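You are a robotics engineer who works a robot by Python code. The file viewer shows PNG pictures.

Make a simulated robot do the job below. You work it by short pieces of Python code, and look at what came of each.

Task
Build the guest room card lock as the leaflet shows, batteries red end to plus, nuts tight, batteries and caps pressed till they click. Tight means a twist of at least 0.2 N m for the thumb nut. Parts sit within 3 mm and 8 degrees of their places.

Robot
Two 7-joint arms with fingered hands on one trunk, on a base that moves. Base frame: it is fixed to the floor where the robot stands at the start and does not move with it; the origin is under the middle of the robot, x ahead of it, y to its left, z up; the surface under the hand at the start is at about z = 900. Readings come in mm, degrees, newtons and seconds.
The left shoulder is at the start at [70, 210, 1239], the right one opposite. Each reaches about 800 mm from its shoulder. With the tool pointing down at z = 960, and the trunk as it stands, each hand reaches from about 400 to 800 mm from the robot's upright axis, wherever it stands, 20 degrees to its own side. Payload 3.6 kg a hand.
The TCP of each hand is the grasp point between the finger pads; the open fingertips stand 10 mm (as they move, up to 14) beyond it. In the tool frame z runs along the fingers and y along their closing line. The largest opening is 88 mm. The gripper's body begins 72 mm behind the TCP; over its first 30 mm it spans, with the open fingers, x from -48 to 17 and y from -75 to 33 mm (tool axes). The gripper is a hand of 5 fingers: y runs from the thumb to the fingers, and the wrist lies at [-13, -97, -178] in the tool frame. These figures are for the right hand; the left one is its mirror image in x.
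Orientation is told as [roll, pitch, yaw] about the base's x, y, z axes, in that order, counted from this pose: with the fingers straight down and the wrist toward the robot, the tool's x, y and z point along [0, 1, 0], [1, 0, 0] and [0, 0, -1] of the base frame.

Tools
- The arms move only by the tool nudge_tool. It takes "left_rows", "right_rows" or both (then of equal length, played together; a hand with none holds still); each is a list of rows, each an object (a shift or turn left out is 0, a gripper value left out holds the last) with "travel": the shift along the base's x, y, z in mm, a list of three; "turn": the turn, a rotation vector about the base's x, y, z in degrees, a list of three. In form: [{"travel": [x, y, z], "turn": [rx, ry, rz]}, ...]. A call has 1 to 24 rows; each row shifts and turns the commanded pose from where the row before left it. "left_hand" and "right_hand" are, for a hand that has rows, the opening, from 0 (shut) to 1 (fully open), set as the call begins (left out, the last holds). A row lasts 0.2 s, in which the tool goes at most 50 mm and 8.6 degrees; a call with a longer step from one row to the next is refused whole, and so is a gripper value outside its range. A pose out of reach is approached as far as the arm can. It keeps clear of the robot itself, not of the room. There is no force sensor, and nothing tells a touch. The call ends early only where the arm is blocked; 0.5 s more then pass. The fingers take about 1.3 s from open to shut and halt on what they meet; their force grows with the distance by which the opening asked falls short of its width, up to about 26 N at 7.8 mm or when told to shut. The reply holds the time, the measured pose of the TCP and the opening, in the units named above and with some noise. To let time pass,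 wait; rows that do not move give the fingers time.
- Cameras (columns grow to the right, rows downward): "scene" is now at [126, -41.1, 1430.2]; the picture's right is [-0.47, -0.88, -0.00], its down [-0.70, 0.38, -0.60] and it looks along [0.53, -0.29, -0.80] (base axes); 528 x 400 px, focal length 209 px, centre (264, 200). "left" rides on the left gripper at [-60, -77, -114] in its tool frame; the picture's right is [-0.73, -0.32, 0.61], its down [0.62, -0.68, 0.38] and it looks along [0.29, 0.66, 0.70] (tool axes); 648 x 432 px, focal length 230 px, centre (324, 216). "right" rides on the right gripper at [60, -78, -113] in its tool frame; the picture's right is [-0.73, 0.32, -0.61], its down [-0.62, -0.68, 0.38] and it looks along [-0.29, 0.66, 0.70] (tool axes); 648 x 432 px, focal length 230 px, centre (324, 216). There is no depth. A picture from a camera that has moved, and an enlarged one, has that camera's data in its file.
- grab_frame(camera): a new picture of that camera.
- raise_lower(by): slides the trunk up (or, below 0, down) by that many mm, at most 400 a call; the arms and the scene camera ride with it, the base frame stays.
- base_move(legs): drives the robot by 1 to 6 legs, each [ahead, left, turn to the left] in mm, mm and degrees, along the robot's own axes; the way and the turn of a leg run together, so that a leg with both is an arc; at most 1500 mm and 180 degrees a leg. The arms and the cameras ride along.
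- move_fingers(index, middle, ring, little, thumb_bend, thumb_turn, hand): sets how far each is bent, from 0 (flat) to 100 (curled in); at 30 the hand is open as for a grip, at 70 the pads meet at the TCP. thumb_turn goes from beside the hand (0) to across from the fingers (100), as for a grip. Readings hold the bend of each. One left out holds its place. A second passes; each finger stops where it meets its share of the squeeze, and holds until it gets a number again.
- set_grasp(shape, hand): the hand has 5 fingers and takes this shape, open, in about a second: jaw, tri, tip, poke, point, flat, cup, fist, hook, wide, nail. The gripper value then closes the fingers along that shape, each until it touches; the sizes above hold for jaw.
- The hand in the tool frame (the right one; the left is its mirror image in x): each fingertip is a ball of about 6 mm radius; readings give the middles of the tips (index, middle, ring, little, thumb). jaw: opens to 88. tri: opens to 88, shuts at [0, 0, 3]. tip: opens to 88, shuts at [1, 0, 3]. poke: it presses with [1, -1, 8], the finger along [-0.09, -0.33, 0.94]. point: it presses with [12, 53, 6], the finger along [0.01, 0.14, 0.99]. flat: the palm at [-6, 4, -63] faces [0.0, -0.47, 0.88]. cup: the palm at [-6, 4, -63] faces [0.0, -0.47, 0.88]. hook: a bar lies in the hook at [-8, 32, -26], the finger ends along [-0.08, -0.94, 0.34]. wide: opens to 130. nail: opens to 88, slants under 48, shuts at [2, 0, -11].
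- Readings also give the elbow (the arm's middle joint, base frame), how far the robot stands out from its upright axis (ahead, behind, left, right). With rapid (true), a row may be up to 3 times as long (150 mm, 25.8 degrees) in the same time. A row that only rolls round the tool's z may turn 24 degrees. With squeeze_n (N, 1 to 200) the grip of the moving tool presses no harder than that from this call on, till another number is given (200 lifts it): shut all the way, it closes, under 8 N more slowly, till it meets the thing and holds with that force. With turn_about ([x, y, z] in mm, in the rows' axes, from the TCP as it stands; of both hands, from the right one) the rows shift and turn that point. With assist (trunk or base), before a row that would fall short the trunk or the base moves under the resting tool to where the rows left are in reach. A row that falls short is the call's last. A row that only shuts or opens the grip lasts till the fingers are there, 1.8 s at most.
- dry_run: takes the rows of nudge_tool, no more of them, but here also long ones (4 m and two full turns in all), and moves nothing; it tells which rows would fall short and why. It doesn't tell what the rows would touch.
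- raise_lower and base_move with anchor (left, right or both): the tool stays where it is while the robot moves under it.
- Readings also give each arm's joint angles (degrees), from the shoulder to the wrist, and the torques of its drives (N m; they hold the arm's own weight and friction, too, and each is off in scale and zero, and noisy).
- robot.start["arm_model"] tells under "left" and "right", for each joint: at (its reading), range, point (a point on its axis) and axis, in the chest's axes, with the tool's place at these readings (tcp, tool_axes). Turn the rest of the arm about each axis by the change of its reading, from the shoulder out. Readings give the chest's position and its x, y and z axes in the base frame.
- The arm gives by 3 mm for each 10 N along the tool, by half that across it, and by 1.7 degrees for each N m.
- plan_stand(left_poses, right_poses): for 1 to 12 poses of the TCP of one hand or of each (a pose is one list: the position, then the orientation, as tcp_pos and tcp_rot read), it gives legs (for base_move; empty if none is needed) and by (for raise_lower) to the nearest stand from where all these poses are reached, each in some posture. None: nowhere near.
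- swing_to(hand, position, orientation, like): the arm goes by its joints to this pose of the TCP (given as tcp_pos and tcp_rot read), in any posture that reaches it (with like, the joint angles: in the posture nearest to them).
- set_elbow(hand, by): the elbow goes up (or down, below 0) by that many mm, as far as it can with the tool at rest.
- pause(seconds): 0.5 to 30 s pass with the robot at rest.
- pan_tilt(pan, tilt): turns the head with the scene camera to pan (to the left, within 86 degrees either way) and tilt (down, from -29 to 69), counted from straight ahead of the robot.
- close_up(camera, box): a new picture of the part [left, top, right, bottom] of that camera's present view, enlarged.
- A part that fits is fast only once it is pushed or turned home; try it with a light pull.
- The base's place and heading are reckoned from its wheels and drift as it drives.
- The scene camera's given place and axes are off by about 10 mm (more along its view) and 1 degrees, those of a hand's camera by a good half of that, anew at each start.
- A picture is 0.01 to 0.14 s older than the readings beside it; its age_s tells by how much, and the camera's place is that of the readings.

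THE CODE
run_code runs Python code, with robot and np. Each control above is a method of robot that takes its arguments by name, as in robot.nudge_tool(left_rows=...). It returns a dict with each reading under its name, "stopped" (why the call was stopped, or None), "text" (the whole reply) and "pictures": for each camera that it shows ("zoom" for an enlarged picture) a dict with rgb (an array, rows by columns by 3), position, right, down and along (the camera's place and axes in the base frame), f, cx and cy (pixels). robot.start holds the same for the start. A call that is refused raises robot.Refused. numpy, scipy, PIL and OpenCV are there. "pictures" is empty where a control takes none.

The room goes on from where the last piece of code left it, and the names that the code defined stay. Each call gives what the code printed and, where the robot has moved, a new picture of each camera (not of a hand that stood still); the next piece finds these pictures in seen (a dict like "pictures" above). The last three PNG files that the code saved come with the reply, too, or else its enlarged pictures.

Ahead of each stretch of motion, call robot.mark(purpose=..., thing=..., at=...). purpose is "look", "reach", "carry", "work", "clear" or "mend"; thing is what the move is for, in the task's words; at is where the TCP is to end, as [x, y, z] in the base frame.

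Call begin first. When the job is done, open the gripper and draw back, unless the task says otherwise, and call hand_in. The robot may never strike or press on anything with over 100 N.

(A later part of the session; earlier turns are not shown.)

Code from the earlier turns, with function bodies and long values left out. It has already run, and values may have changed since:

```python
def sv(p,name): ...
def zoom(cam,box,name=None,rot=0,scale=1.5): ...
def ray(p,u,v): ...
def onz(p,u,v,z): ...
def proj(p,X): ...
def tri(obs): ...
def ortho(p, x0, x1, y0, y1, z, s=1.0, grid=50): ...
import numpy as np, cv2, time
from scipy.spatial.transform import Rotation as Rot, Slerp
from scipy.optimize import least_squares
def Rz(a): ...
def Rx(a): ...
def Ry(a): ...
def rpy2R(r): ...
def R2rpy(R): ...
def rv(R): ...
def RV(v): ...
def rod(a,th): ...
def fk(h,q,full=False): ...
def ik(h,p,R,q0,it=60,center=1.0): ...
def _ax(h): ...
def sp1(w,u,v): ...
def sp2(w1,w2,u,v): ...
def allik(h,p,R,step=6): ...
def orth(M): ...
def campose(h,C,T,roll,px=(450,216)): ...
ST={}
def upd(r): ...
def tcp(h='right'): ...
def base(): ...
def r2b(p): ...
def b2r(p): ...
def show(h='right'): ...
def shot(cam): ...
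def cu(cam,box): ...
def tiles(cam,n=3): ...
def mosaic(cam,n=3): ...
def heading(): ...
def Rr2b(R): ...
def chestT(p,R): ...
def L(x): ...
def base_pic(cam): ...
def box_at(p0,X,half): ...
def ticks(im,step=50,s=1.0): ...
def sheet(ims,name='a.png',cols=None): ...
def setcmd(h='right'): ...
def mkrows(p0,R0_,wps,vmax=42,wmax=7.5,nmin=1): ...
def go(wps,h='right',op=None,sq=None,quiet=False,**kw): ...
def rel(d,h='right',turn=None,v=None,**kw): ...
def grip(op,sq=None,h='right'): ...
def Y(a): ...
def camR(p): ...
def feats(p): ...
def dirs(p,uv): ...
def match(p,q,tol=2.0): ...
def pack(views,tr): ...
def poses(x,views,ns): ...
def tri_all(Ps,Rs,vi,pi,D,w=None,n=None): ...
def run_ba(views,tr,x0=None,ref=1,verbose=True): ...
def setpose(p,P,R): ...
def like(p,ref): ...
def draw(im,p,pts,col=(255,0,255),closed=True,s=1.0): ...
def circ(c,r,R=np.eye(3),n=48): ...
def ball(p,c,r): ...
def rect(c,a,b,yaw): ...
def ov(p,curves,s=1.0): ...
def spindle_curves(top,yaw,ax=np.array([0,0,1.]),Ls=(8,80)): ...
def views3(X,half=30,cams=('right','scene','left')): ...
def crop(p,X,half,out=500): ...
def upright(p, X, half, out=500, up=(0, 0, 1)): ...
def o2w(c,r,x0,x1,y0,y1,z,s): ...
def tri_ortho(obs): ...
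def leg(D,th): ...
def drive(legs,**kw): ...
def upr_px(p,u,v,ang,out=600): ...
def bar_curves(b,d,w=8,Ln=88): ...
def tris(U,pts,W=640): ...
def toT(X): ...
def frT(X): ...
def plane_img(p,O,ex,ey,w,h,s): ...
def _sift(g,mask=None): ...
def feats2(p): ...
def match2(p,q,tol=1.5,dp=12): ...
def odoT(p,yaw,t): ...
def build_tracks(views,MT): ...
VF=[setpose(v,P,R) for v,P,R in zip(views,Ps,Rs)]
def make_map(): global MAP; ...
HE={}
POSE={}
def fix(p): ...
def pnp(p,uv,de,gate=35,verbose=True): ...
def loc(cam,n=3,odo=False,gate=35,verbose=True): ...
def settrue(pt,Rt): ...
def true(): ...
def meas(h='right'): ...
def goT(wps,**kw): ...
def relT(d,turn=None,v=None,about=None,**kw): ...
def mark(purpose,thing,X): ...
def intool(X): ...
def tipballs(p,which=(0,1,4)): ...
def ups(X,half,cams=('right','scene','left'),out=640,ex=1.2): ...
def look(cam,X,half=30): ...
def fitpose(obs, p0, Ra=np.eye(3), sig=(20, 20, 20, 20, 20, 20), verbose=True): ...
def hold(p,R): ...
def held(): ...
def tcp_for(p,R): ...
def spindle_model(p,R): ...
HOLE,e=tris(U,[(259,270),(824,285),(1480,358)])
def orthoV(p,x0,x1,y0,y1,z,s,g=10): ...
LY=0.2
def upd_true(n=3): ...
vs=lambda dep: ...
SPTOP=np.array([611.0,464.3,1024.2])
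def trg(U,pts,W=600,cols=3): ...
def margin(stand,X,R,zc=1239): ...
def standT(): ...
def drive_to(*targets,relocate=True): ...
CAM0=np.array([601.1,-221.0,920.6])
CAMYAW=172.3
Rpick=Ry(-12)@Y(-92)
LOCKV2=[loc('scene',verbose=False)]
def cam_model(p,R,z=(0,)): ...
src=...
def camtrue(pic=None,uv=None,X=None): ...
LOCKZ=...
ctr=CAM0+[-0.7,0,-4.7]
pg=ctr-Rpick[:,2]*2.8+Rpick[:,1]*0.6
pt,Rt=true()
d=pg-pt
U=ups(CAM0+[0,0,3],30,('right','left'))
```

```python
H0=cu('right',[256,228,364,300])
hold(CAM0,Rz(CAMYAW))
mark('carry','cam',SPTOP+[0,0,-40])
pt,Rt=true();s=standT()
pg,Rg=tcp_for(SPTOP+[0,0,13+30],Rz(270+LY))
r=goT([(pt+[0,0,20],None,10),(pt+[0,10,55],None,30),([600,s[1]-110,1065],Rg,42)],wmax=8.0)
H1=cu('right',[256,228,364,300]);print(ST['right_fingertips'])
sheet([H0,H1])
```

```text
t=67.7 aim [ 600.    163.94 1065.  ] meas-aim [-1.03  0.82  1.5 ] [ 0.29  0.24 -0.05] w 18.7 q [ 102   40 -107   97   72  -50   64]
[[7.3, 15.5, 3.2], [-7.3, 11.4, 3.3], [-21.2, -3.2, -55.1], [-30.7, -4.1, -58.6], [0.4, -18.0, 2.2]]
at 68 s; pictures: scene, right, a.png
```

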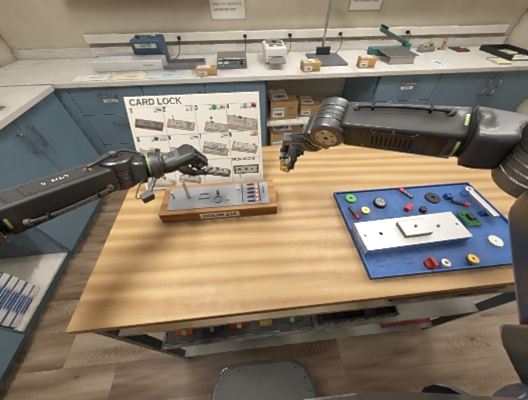

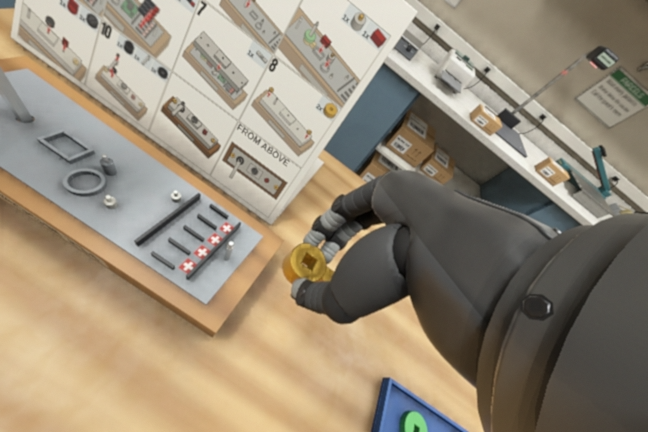

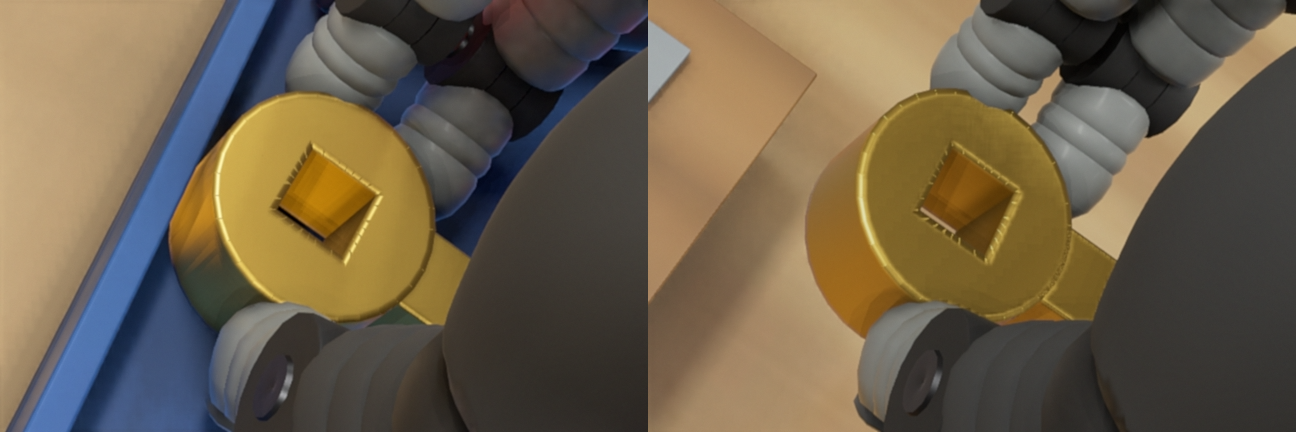

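```python
LOCKV2.append(loc('right'))
LOCKZ+=[fix(look('right',[611,y,950],38)) for y in(415,365,320,265)]
drive_to((0,565,0))
upd_true();loc('left')
hp,hR=held()
U=ups(hp-[0,0,6],26)
sheet([ov(p,cam_model(hp,hR,(0,-13))) for p in U])
```

```text
loc right n 1059 / 1370 near 793 d [ 0.15 -1.09  0.86] [-0.03  0.06  0.03] sd 0.04
 loc scene n 603 / 752 near 0 d [-2.06 -9.05  0.31] [ 0.    0.   -0.13] sd 0.14
stand [ -4.56 566.46   0.09] t 70.5 tcp [ 597.62  463.05 1066.2 ]
 loc right n 752 / 987 near 664 d [-0.33 -0.88  0.35] [ 0.04 -0.01 -0.03] sd 0.05
 true-aim [ 0.09 -0.21 -0.06] [-0.12 -0.02 -0.07]
 loc left n 733 / 1014 near 632 d [ 0.25 -0.16  1.57] [-0.14 -0.05 -0.04] sd 0.07
at 71 s; pictures: scene, right, left, a.png
```

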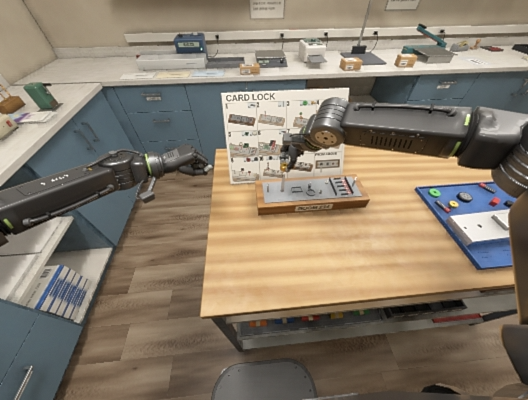

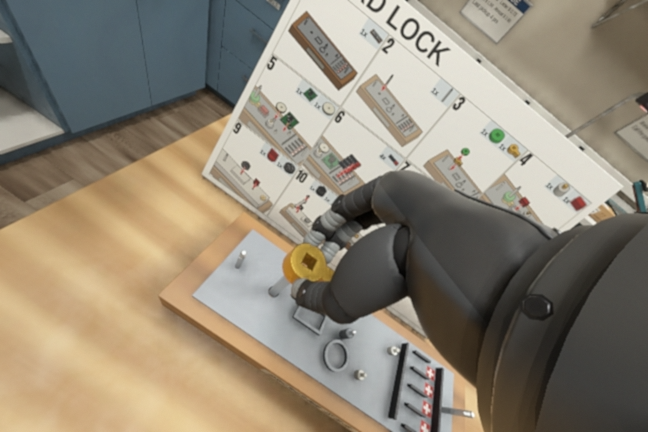

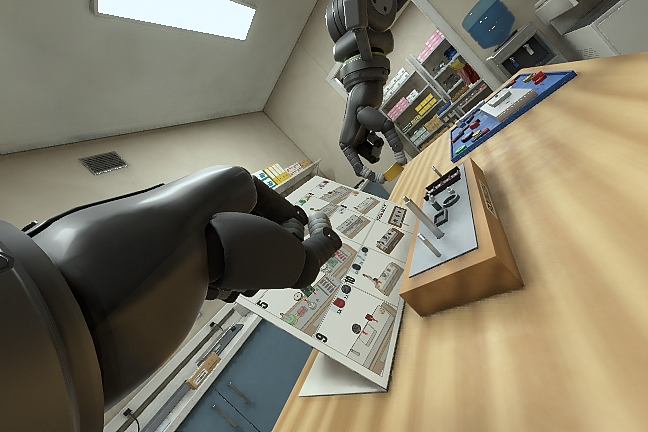

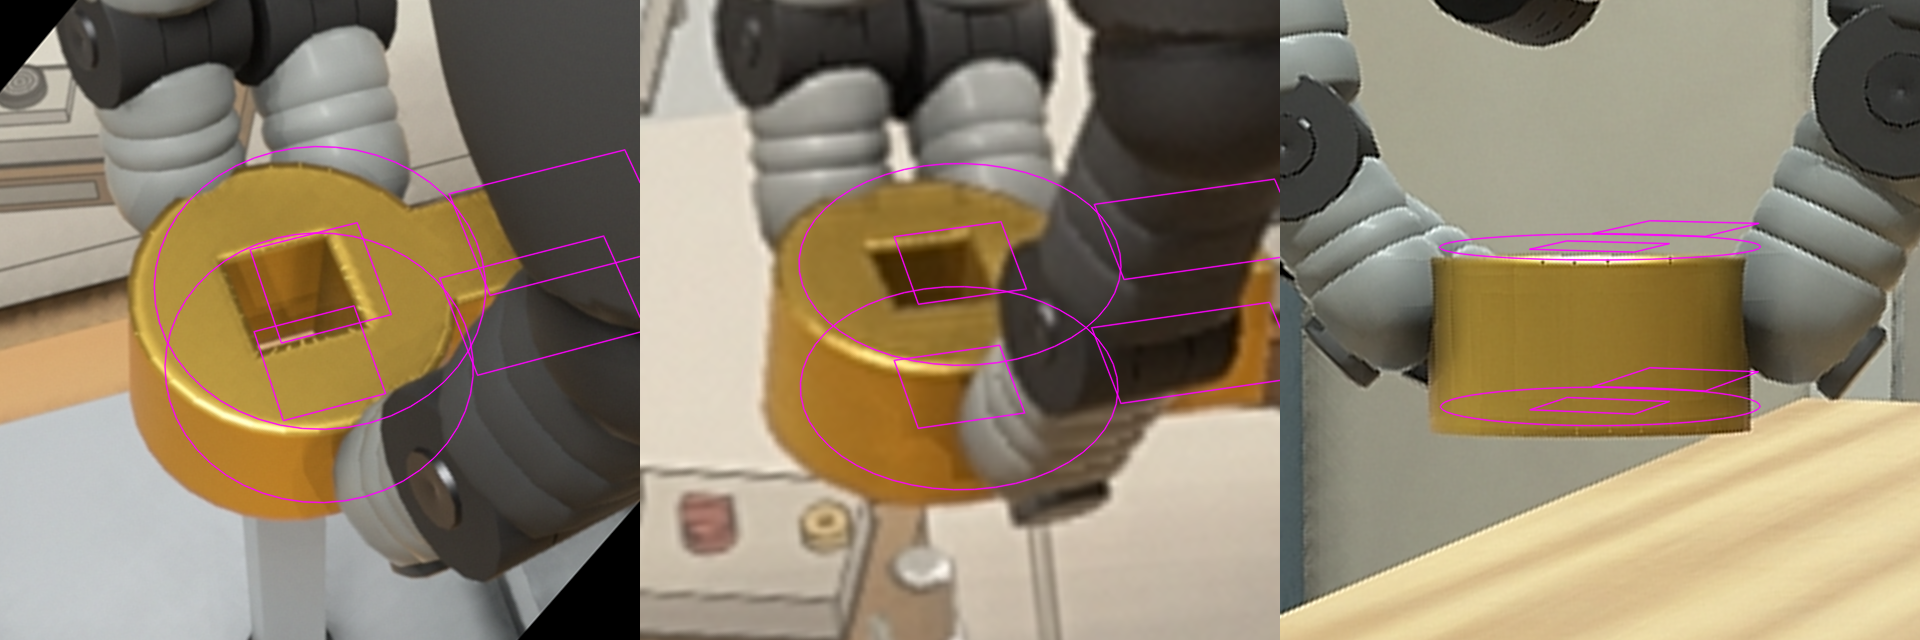

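```python
src=r'''
def curve_d(pic,uv,C):
    P=proj(pic,C);A_=P;B_=np.roll(P,-1,0);d=B_-A_;t=np.clip(((uv-A_)*d).sum(1)/((d*d).sum(1)+1e-12),0,1)
    e=uv-(A_+t[:,None]*d);k=(e*e).sum(1).argmin();return np.linalg.norm(e[k])*np.sign(d[k,0]*e[k,1]-d[k,1]*e[k,0])
def fit(U,obs,p0,Ra=np.eye(3),sig=(20,20,20,20,20,20),W=640,cols=3,ex=None):
    # obs: (model, [sheet pixels]); model: point (3,), line (2,3), closed curve (N,3), ('cyl',r,z0,z1), or a function of the extra parameters
    ex=np.zeros(0) if ex is None else np.array(ex,float)
    def res(x,full=False):
        p=p0+x[:3];R=RV(x[3:6])@Ra;r=[]
        for m,pts in obs:
            if callable(m): m=m(*(ex+x[6:]))
            for u,v in pts:
                c,rw=int(u//W),int(v//W);pic=U[rw*cols+c];uv=np.array([u-c*W,v-rw*W],float);s=np.linalg.norm(p-pic['position'])/pic['f']
                if isinstance(m,tuple) and m[0]=='cyl':
                    o,d=ray(pic,*uv);a=R@(m[3] if len(m)>3 else np.array([0,0,1.]));n=np.cross(d,a);n/=np.linalg.norm(n);r.append(abs((p+R@(np.array(m[2]) if len(m)>2 else np.zeros(3))-o)@n)-m[1]);continue
                M=np.array(m,float)@R.T+p
                if M.ndim==1: r+=list((proj(pic,M)-uv)*s)
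                elif len(M)==2:
                    A_,B_=proj(pic,M);d=(B_-A_)/np.linalg.norm(B_-A_);r.append((d[0]*(uv-A_)[1]-d[1]*(uv-A_)[0])*s)
                else: r.append(curve_d(pic,uv,M)*s)
        return np.array(r) if full else np.r_[np.array(r)/0.15,x[:6]/np.array(sig),x[6:]/3]
    s=least_squares(res,np.zeros(6+len(ex)),loss='soft_l1',f_scale=2,diff_step=None,x_scale=1.0);x=s.x;sd=np.sqrt(np.diag(np.linalg.pinv(s.jac.T@s.jac)))
    r=res(x,True);R=RV(x[3:6])@Ra
    print('fit',p0+x[:3],'tilt/yaw',Rot.from_matrix(R).as_euler('zyx',degrees=True)[::-1],'ex',ex+x[6:],'sd',sd,'rms %.2f max %.2f'%(r.std(),abs(r).max()))
    return p0+x[:3],R
def C_(r,z,c=(0,0)): return circ([c[0],c[1],z],r,n=96)
'''
exec(src); open('lib0.py','a').write(src)
obs=[(lambda a,r,h:(-a,a,0),[(218,256),(866,243)]),(lambda a,r,h:(a,a,0),[(332,234),(972,237)]),(lambda a,r,h:(a,-a,0),[(378,322)]),(lambda a,r,h:(-a,-a,0),[(258,356),(890,311)]),
 (lambda a,r,h:C_(r-0.2,-0.2),[(133,290),(280,163),(300,433),(180,392),(900,183),(777,270),(900,368),(1590,261)]),
 (lambda a,r,h:C_(r-0.1,-h),[(300,519),(200,495),(920,504),(1590,436)]),
 (lambda a,r,h:('cyl',r),[(130,380),(767,390),(1433,265),(1743,265),(1430,425),(1751,425)]),
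 (lambda a,r,h:(np.sqrt(r*r-25),5,0),[(411,207)])]
hp,hR=fit(U,obs,hp,hR,ex=[4.8,13,13]);hold(hp,hR)
sheet([ov(p,cam_model(hp,hR,(0,-14))) for p in U])
```

```text
fit [ 596.8   466.05 1067.81] tilt/yaw [  5.01   1.88 -86.93] ex [ 4.71 12.91 13.85] sd [0.09 0.07 0.11 0.39 0.41 0.58 0.07 0.06 0.15] rms 0.21 max 0.56
at 71 s; pictures: a.png
```

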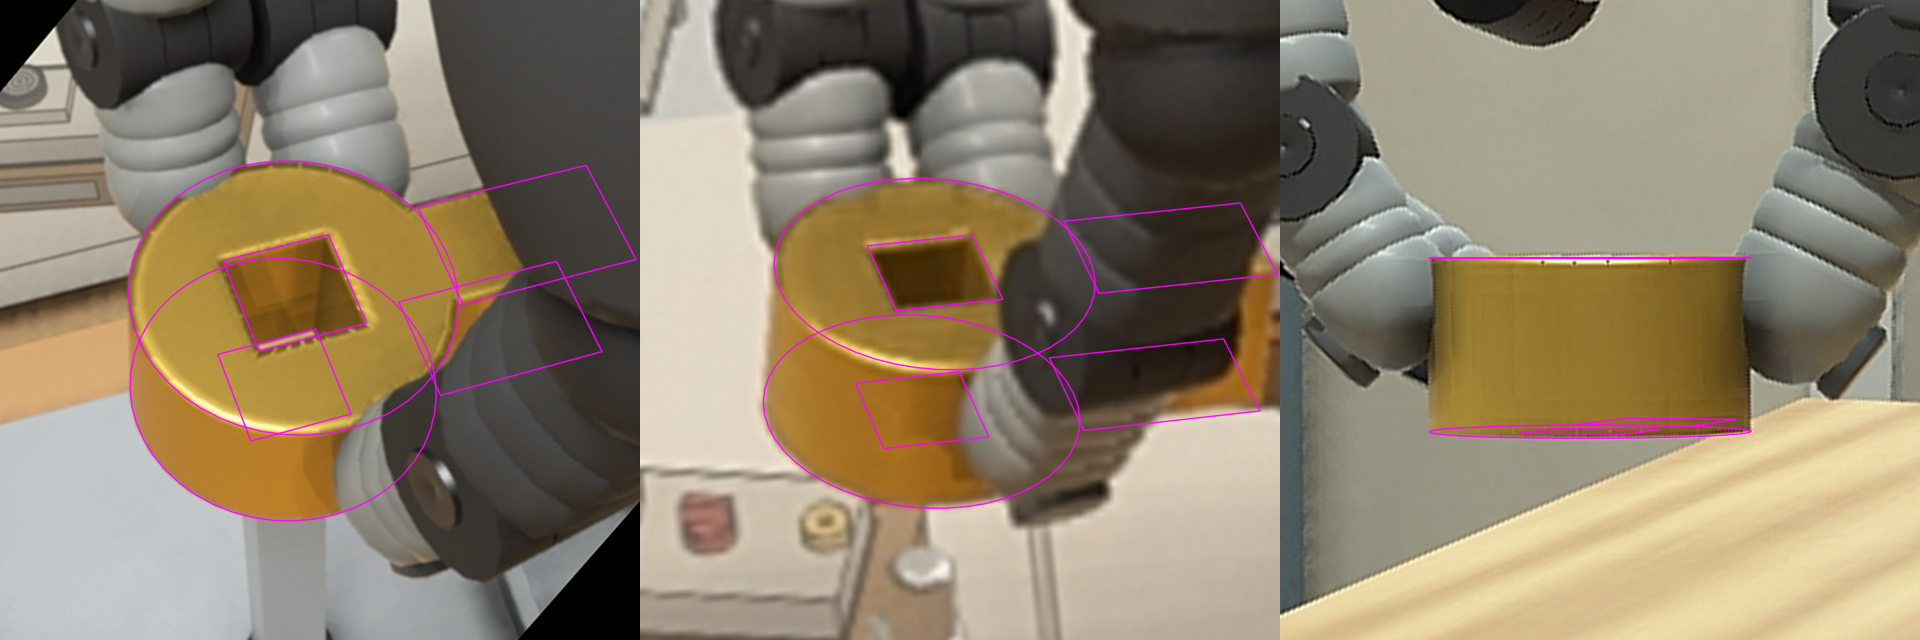

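```python
Rc=Rz(270+LY)
pg,Rg=tcp_for(SPTOP+[0,0,14+1.5],Rc)
r=goT([(pg+[0,0,10],Rg,12),(pg,Rg,6)])
upd_true();loc('left',2,verbose=False)
hp,hR=held();print(hp-SPTOP,Rot.from_matrix(hR).as_euler('zyx',degrees=True)[::-1])
U=ups(hp-[0,0,12],24,('right','left'))
sheet([ov(p,cam_model(hp,hR,(0,-14))+[(circ(SPTOP-[0,0,1],3),(0,255,0))]) for p in U])
```

```text
t=71.8 aim [ 611.79  460.91 1038.35] meas-aim [-0.62 -0.34  0.15] [0.1  0.05 0.11] w 18.7 q [ 100   36 -109   95   64  -52   70]
 loc right n 808 / 1071 near 620 d [-0.06 -0.03 -0.15] [0.05 0.   0.04] sd 0.04
 true-aim [-0.06 -0.79  0.9 ] [0.03 0.   0.11]
[-0.07 -0.79 16.4 ] [  0.03   0.   -89.69]
at 72 s; pictures: scene, right, a.png
```

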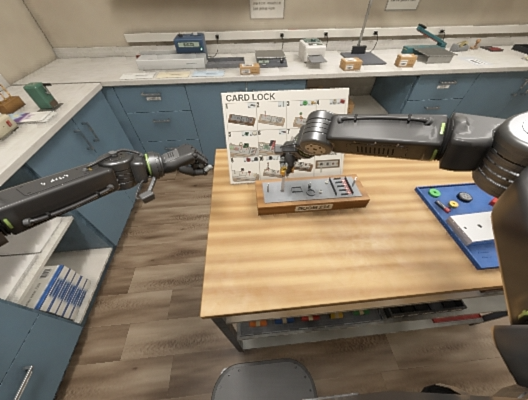

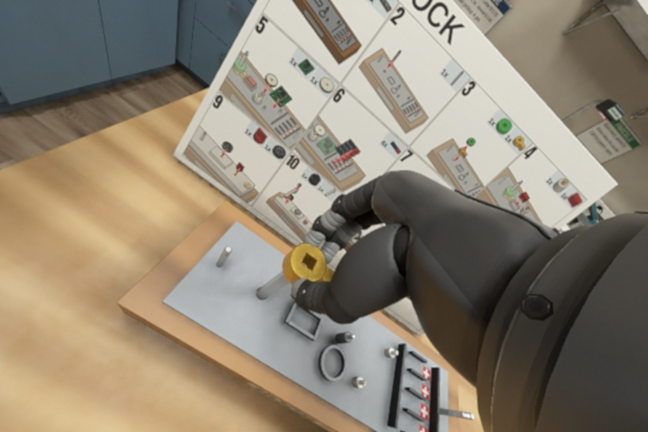

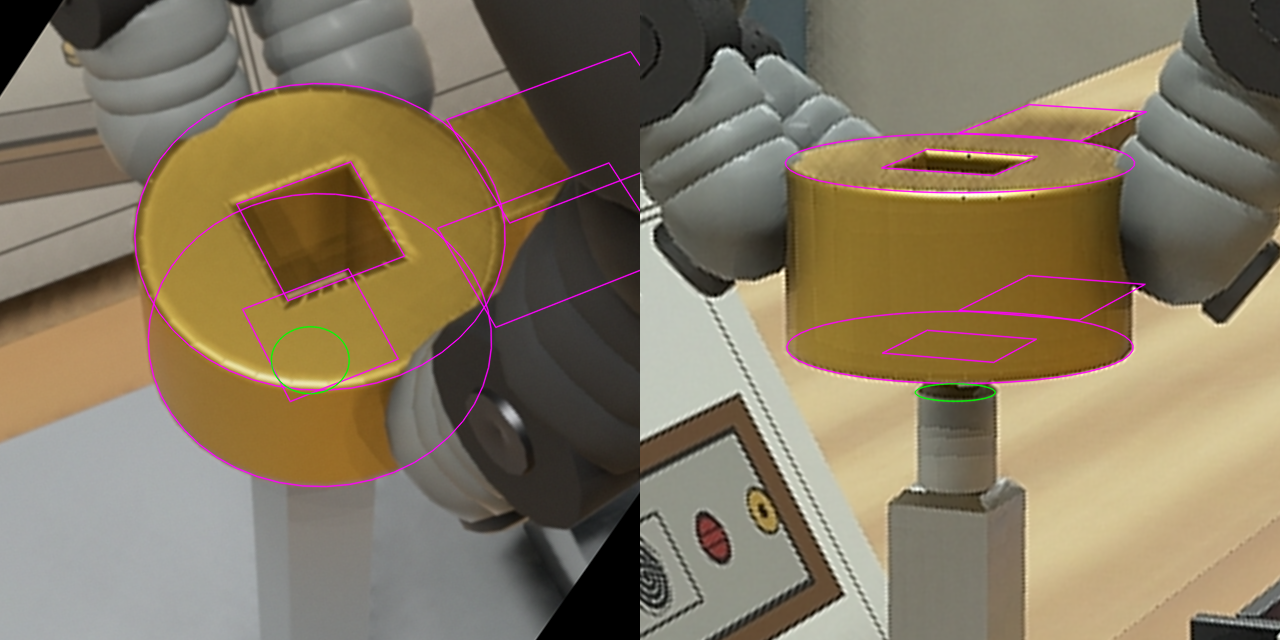

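```python
pg,Rg=tcp_for(SPTOP+[0,0,14-2],Rc)
r=goT([(pg,Rg,3),(pg-[0,0,15],Rg,4)])
upd_true(2)
hp,hR=held();print(hp-SPTOP,Rot.from_matrix(hR).as_euler('zyx',degrees=True)[::-1])
U=ups(hp-[0,0,6],24,('right','left'),out=480)
sheet([ov(p,cam_model(hp,hR,(0,-14))+[(circ(SPTOP-[0,0,1],3),(0,255,0))]) for p in U])
```

```text
t=73.5 aim [ 611.79  460.91 1019.85] meas-aim [-1.16 -0.33 -0.75] [ 0.1  -0.05  0.11] w 18.7 q [  98   36 -109   94   61  -51   72]
 loc right n 770 / 935 near 730 d [ 0.82 -0.8   1.2 ] [-0.04 -0.03  0.01] sd 0.08
 true-aim [-0.59  0.46 -1.05] [-0.01 -0.05  0.12]
[-0.6   0.46 -4.05] [ -0.01  -0.05 -89.68]
at 73 s; pictures: scene, right, a.png
```

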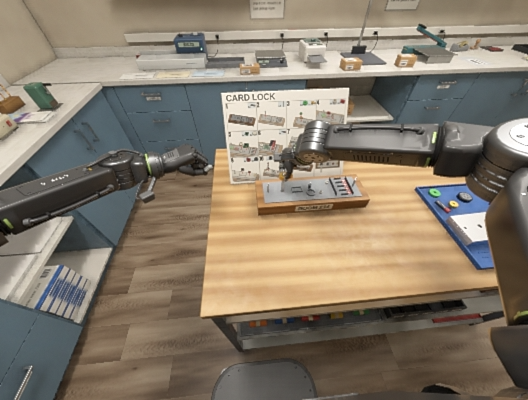

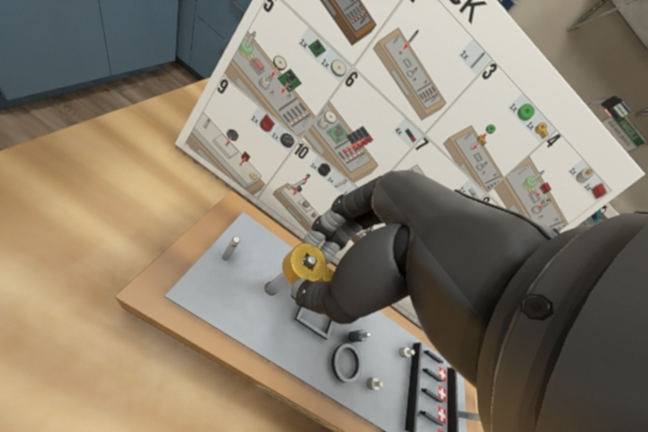

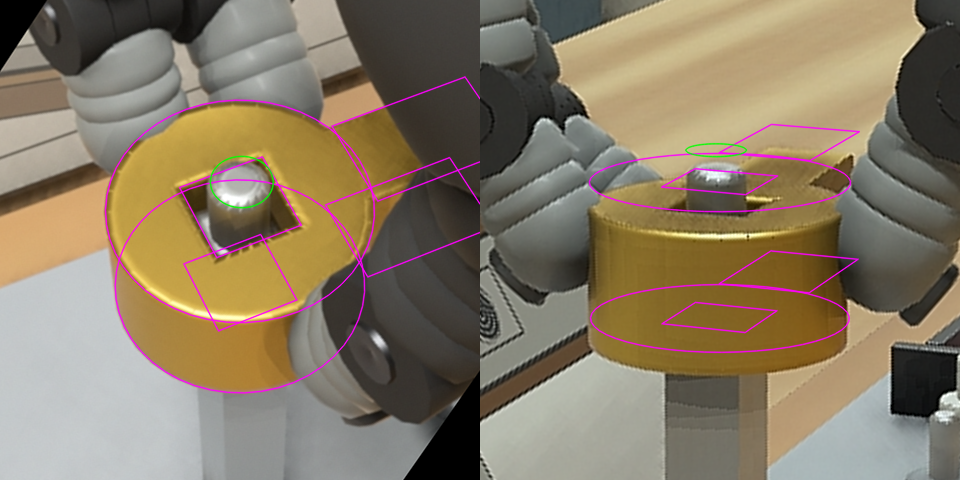

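```python
pg,Rg=tcp_for(SPTOP+[0,0,-44],Rc)
r=goT([(pg,Rg,8)])
loc('left',2,verbose=False)
U=ups(SPTOP-[0,0,25],55,('right','left','scene'),out=600)
sheet(U)
```

```text
t=74.9 aim [611.79 460.91 978.85] meas-aim [ 0.85  0.86 -0.45] [-0.01  0.14 -0.19] w 18.7 q [  95   35 -112   92   57  -48   75]
at 75 s; pictures: scene, right, a.png
```

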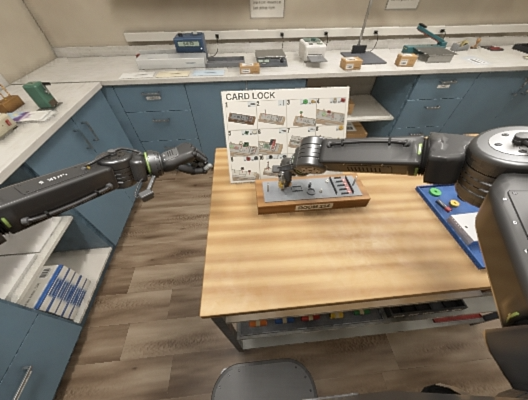

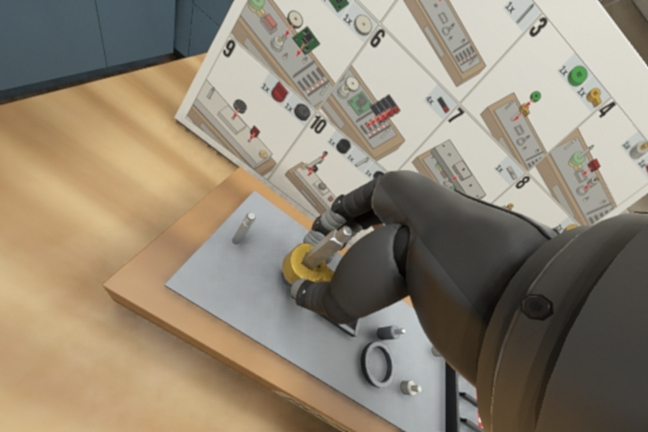

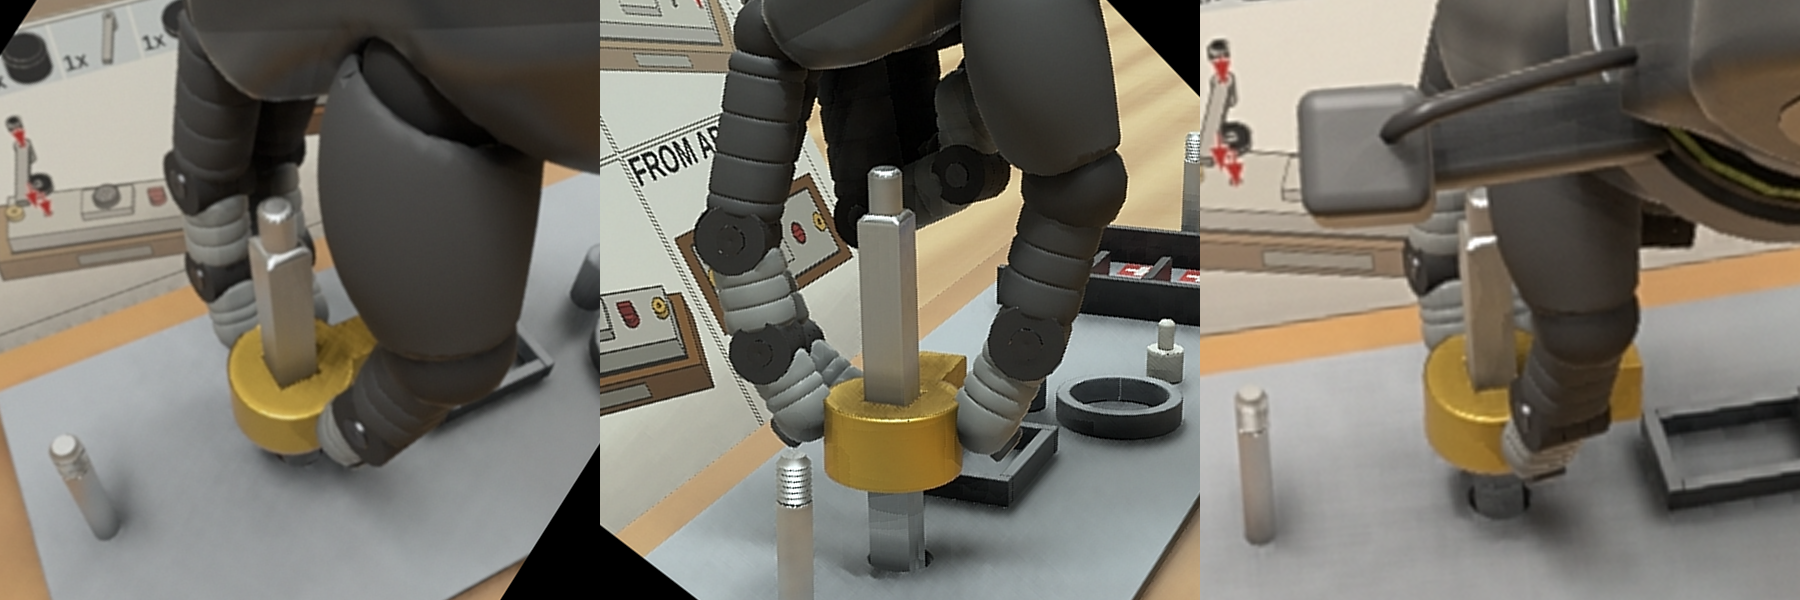

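```python
r=relT([0,0,-14],v=7)
mark('clear','cam',SPTOP+[0,0,30])
grip(0.5)
pt,Rt=true()
r=goT([(pt+[0,0,85],None,30)])
loc('left',2,verbose=False);upd_true(2)
U=ups(HOLE+[0,-5,10],32,('right','left'),out=480)
cs=cam_model(HOLE+[0,0,14],Rc,(0,-14))
g0=np.array([584,-68,918.])
G=[upright(VF[i],g0,28,480) for i in(12,1,6,4)]
sheet([ov(p,cs) for p in U],'a.png');sheet(G,'b.png')
```

```text
t=75.8 aim [611.79 460.91 964.85] meas-aim [ 0.74  1.99 -1.45] [-0.01  0.14 -0.19] w 18.7 q [  93   34 -112   91   55  -46   76]
grip w 43.5 tips [[7.9, 28.3, 4.0], [-7.0, 27.5, 3.7], [-21.5, -5.9, -48.0], [-31.0, -6.0, -53.4], [0.6, -28.4, 1.8]] err [ 1.09  1.6  -1.16]
t=78.7 aim [ 611.79  460.91 1049.85] meas-aim [-1.6   2.82 -2.65] [-0.01  0.14 -0.19] w 43.5 q [ 102   36 -109   95   66  -53   70]
 loc right n 857 / 1016 near 747 d [ 1.12 -1.02  0.22] [-0.02 -0.07 -0.01] sd 0.06
 true-aim [-1.85  2.16 -1.98] [-0.02  0.06 -0.37]
at 79 s; pictures: scene, right, a.png, b.png
```

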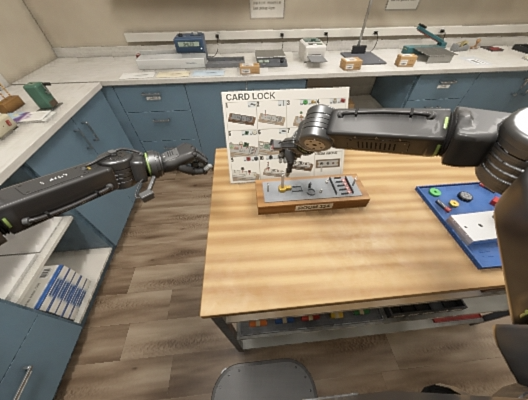

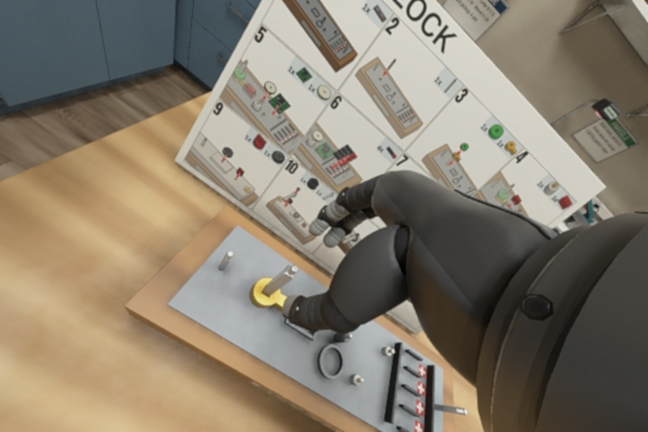

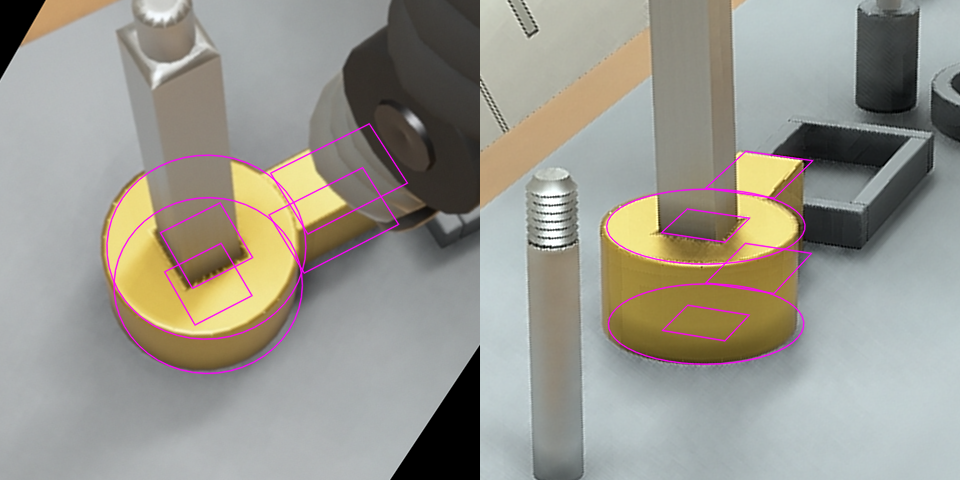

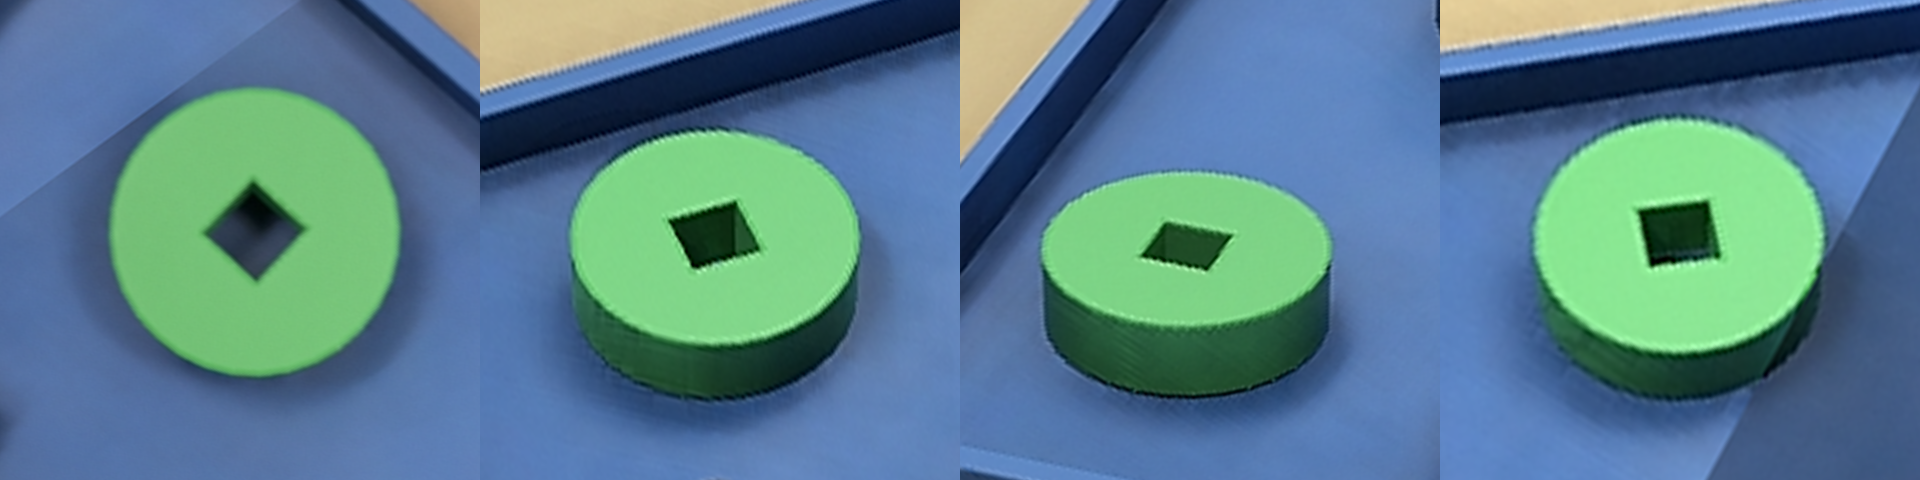

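```python
obs=[(lambda a,r,h:(a,a,0),[(253,178),(668,216),(1141,261),(1636,208)]),(lambda a,r,h:(a,-a,0),[(306,229),(737,200),(1163,222),(1712,200)]),(lambda a,r,h:(-a,-a,0),[(257,283),(761,249),(1234,234),(1720,258)]),(lambda a,r,h:(-a,a,0),[(203,233),(692,269),(1213,270),(1648,267)]),
(lambda a,r,h:C_(r,0),[(110,232),(401,232),(255,87),(255,377),(570,235),(861,235),(715,127),(715,346),(1042,245),(1333,245),(1187,171),(1187,325)]),(lambda a,r,h:C_(r,-h),[(715,398),(1187,394),(1680,398)])]
GR0,GRR=fit(G,obs,g0,np.eye(3),sig=(20,20,20,.1,.1,20),W=480,cols=4,ex=[4.4,17,10])
st0=np.array([610.8,511,984.5])
old=[upright(VF[i],st0,10,320) for i in(17,18,16)]
new=ups(st0,10,('right','left'),320)+ups(SPTOP,10,('right','left'),320)
sheet([ov(p,[circ(st0,2),circ(SPTOP,2)]) for p in old[:2]+new])
```

```text
fit [586.   -68.36 916.7 ] tilt/yaw [ 0.01 -0.01 -1.67] ex [ 4.33 17.12  9.33] sd [0.05 0.05 0.08 0.1  0.1  0.49 0.04 0.06 0.15] rms 0.23 max 0.76
at 79 s; pictures: a.png
```

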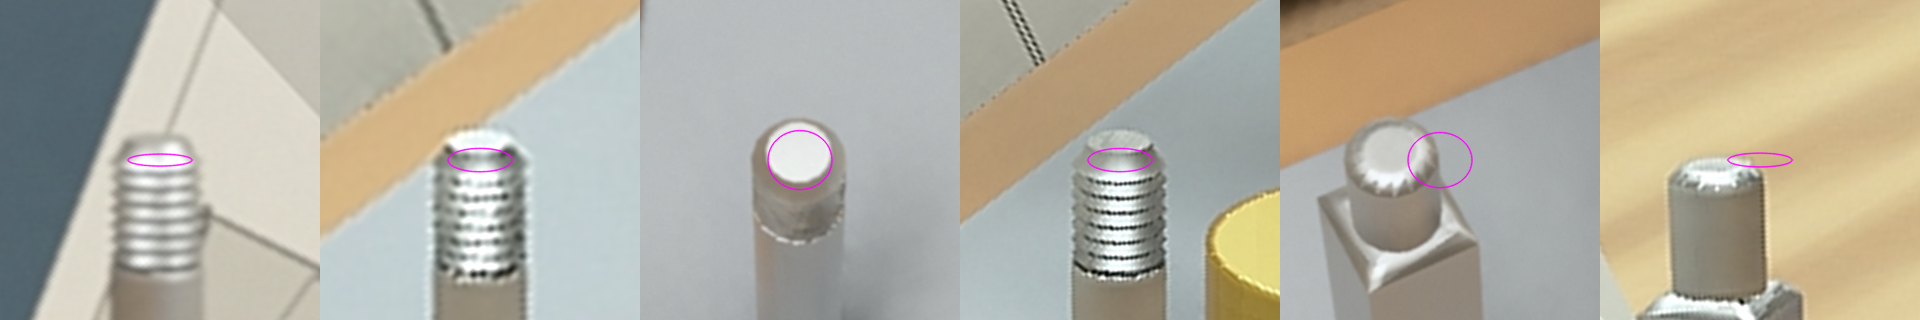

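```python
SPT,e=tri([(new[2],111,150),(new[3],116,165)]);print(SPT,e)
ZF=906.7
mark('reach','green disc',GR0)
Rp=Y(-45)
print(margin((0,340,0),GR0,Rp),margin((0,565,0),SPTOP,Y(45)),margin((0,565,0),SPTOP-[0,0,50],Y(45)))
drive_to((0,340,0))
r=goT([([590,100,1040],Ry(0)@Y(-20)),(GR0+[0,0,38],Rp)],op=0.49,wmax=8.4)
camtrue()
def disc_model(p,R,r,h,sq=None,hole=None):
    out=[C_(r,0)@R.T+p,C_(r,-h)@R.T+p]
    if sq: out.append(rect([0,0,0],sq,sq,0)@R.T+p)
    if hole: out.append(C_(hole,0)@R.T+p)
    return out
U=ups(GR0+[0,0,5],30,('right',))
sheet([ov(p,disc_model(GR0,GRR,17.1,10,8.7)+tipballs(p)) for p in U])
```

```text
[ 612.96  466.76 1024.22] [0.0, 0.0]
(23, [92, 55, -120, 84, 51, -58, 96]) (38, [95, 36, -104, 84, 94, -42, 3]) (42, [89, 35, -104, 82, 90, -38, 2])
 loc scene n 763 / 964 near 0 d [-0.52  5.61  0.03] [ 0.04  0.   -0.1 ] sd 0.11
stand [  4.27 343.78   0.19] t 80.5 tcp [ 615.07  238.39 1048.7 ]
t=83.9 aim [586.   -68.36 954.7 ] meas-aim [ 0.57 -6.59 -2.3 ] [ 0.21 -0.21  0.09] w 42.8 q [  97   58 -119   88   54  -61   91]
 camtrue-aim [ 1.26 -6.26 -3.42] [ 0.04 -0.14  0.03]
at 84 s; pictures: scene, right, left, a.png
```

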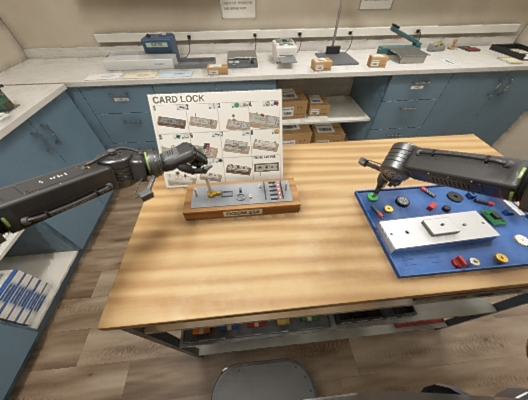

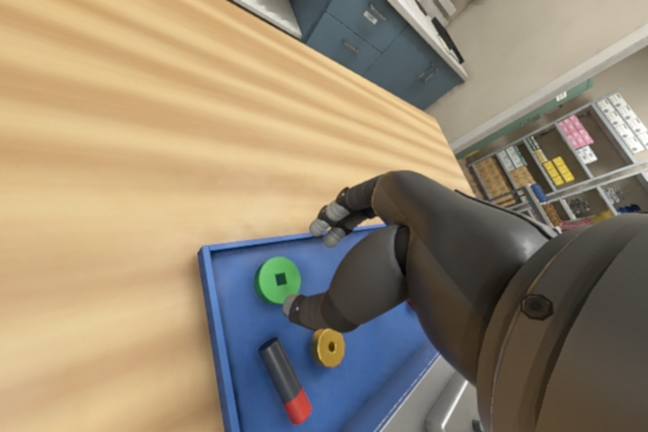

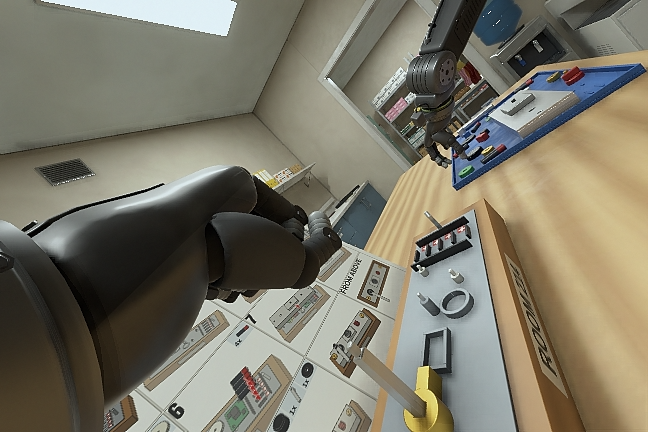

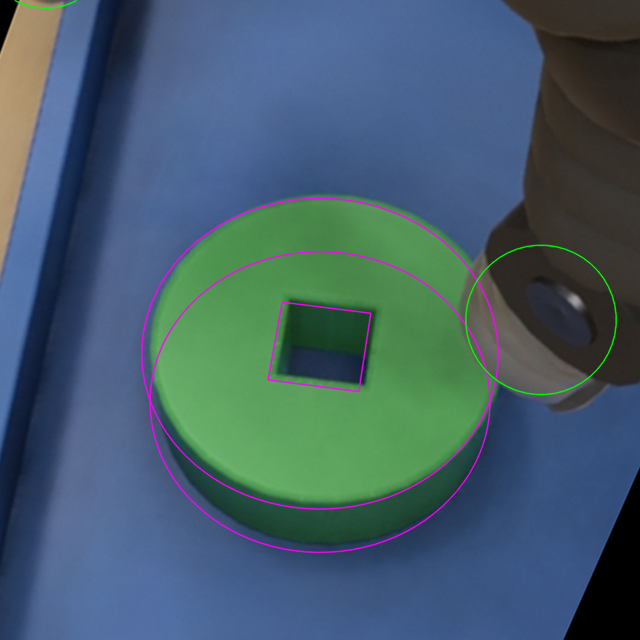

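```python
camtrue(U[0],(324,347),GR0)
pg=np.array([GR0[0],GR0[1],ZF+10.6])+Rp[:,1]*0.6
r=goT([(pg+[0,0,14],Rp,12),(pg,Rp,7)])
camtrue()
U=ups(GR0+[0,0,0],32,('right','left'))
sheet([ov(p,disc_model(GR0,GRR,17.1,10,8.7)+tipballs(p)) for p in U])
```

```text
shift [ 0.39 -0.04  0.  ]
 camtrue-aim [ 0.39 -0.04  0.  ] [ 0. -0. -0.]
t=85.2 aim [586.43 -68.79 917.3 ] meas-aim [-1.39  2.44  1.4 ] [ 0.14 -0.28 -0.01] w 42.4 q [  92   56 -119   87   50  -60   96]
 camtrue-aim [-1.    4.04  1.24] [-0.04 -0.23  0.01]
at 85 s; pictures: scene, right, a.png
```

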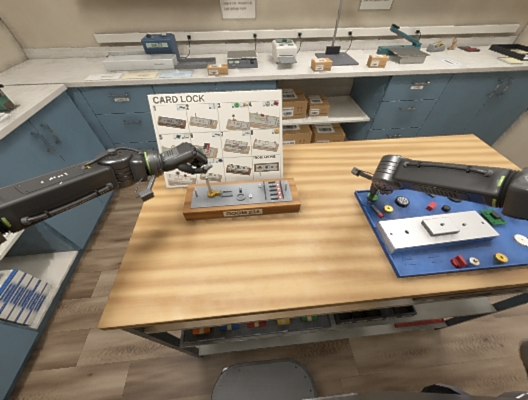

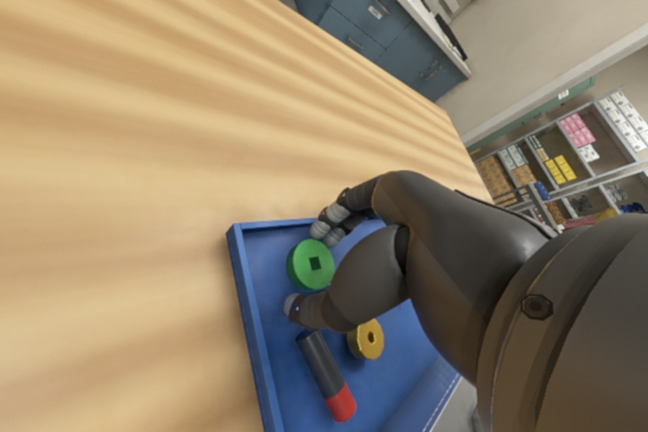

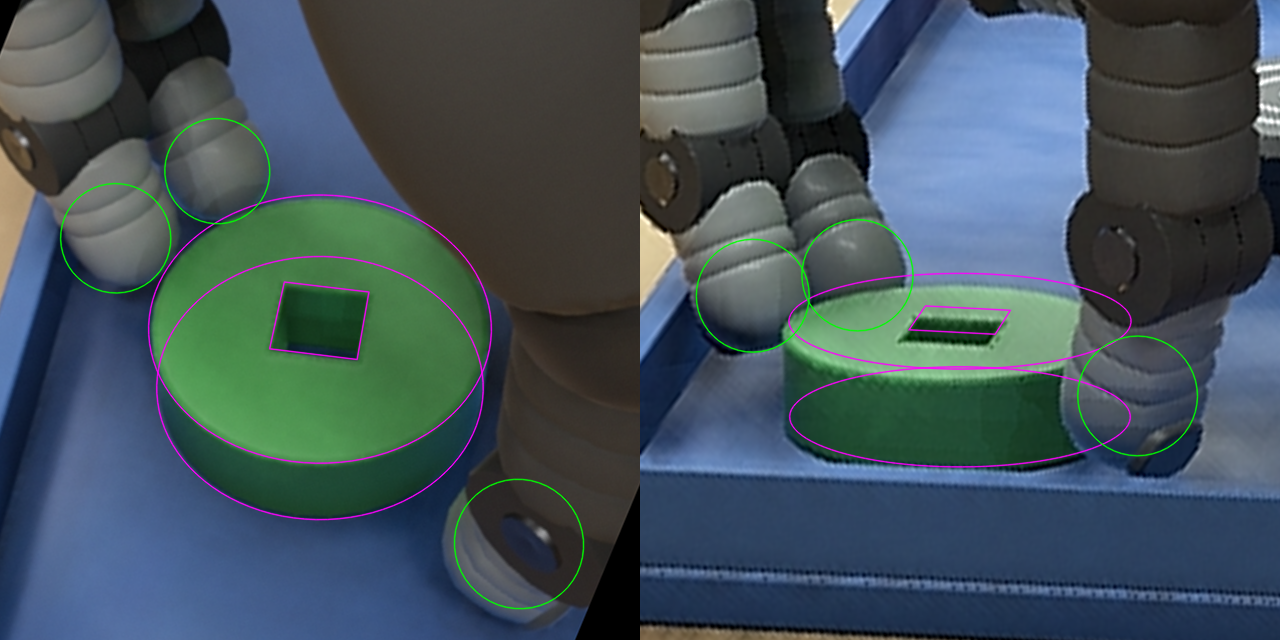

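```python
src=r'''
def mkrows(p0,R0_,wps,vmax=42,wmax=7.5,nmin=1,ease=True):
    rows=[];p,R=p0,R0_
    for k,w in enumerate(wps):
        p1=np.array(w[0],float);R1=R if w[1] is None else w[1]
        v=w[2] if len(w)>2 and w[2] else vmax
        d=p1-p;rot=rv(R1@R.T)
        x=max(np.linalg.norm(d)/v,np.linalg.norm(rot)/(w[3] if len(w)>3 else wmax))
        if ease and k==len(wps)-1 and v>15 and x>1.3 :
            n=int(np.ceil(max(x-1.1,0)-1e-6));f=np.array([1.]*n+[.65,.33,.12]);f/=f.sum()
        else:
            n=int(max(nmin,np.ceil(x-1e-6)));f=np.ones(n)/n
        for a in f: rows.append({'travel':[round(float(y),3) for y in d*a],'turn':[round(float(y),4) for y in rot*a]})
        p,R=p1,R1
    return rows,p,R
'''
exec(src); open('lib0.py','a').write(src)
r=goT([(pg+[0.3,-0.5,0],None,2.5)])
grip(0,sq=8)
camtrue();hold(GR0,GRR)
H0=cu('right',[256,228,364,300])
mark('carry','green disc',SPTOP+[0,0,-40])
pt,Rt=true()
r=goT([(pt+[0,0,16],None,8)])
H1=cu('right',[256,228,364,300]);print(ST['right_fingertips'])
sheet([H0,H1])
```

```text
t=86.2 aim [586.73 -69.29 917.3 ] meas-aim [-1.36  0.08 -0.3 ] [0.33 0.09 0.09] w 41.2 q [  92   56 -120   86   51  -58   96]
grip w 27.7 tips [[6.7, 20.7, 4.4], [-6.6, 18.8, 3.0], [-21.2, -5.3, -48.9], [-30.4, -6.5, -53.2], [0.1, -21.3, 1.7]] err [-0.83 -2.79 -1.67]
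 camtrue-aim [-0.34  0.49  1.12] [0.17 0.13 0.12]
t=88.4 aim [586.39 -68.8  934.42] meas-aim [-0.21 -0.86 -0.62] [ 0.08 -0.11 -0.03] w 27.4 q [  94   57 -119   87   52  -60   94]
[[7.6, 18.6, 2.7], [-7.2, 17.9, 2.5], [-21.8, -6.4, -53.5], [-30.0, -5.5, -58.2], [-0.1, -21.8, 1.7]]
at 88 s; pictures: scene, right, a.png
```

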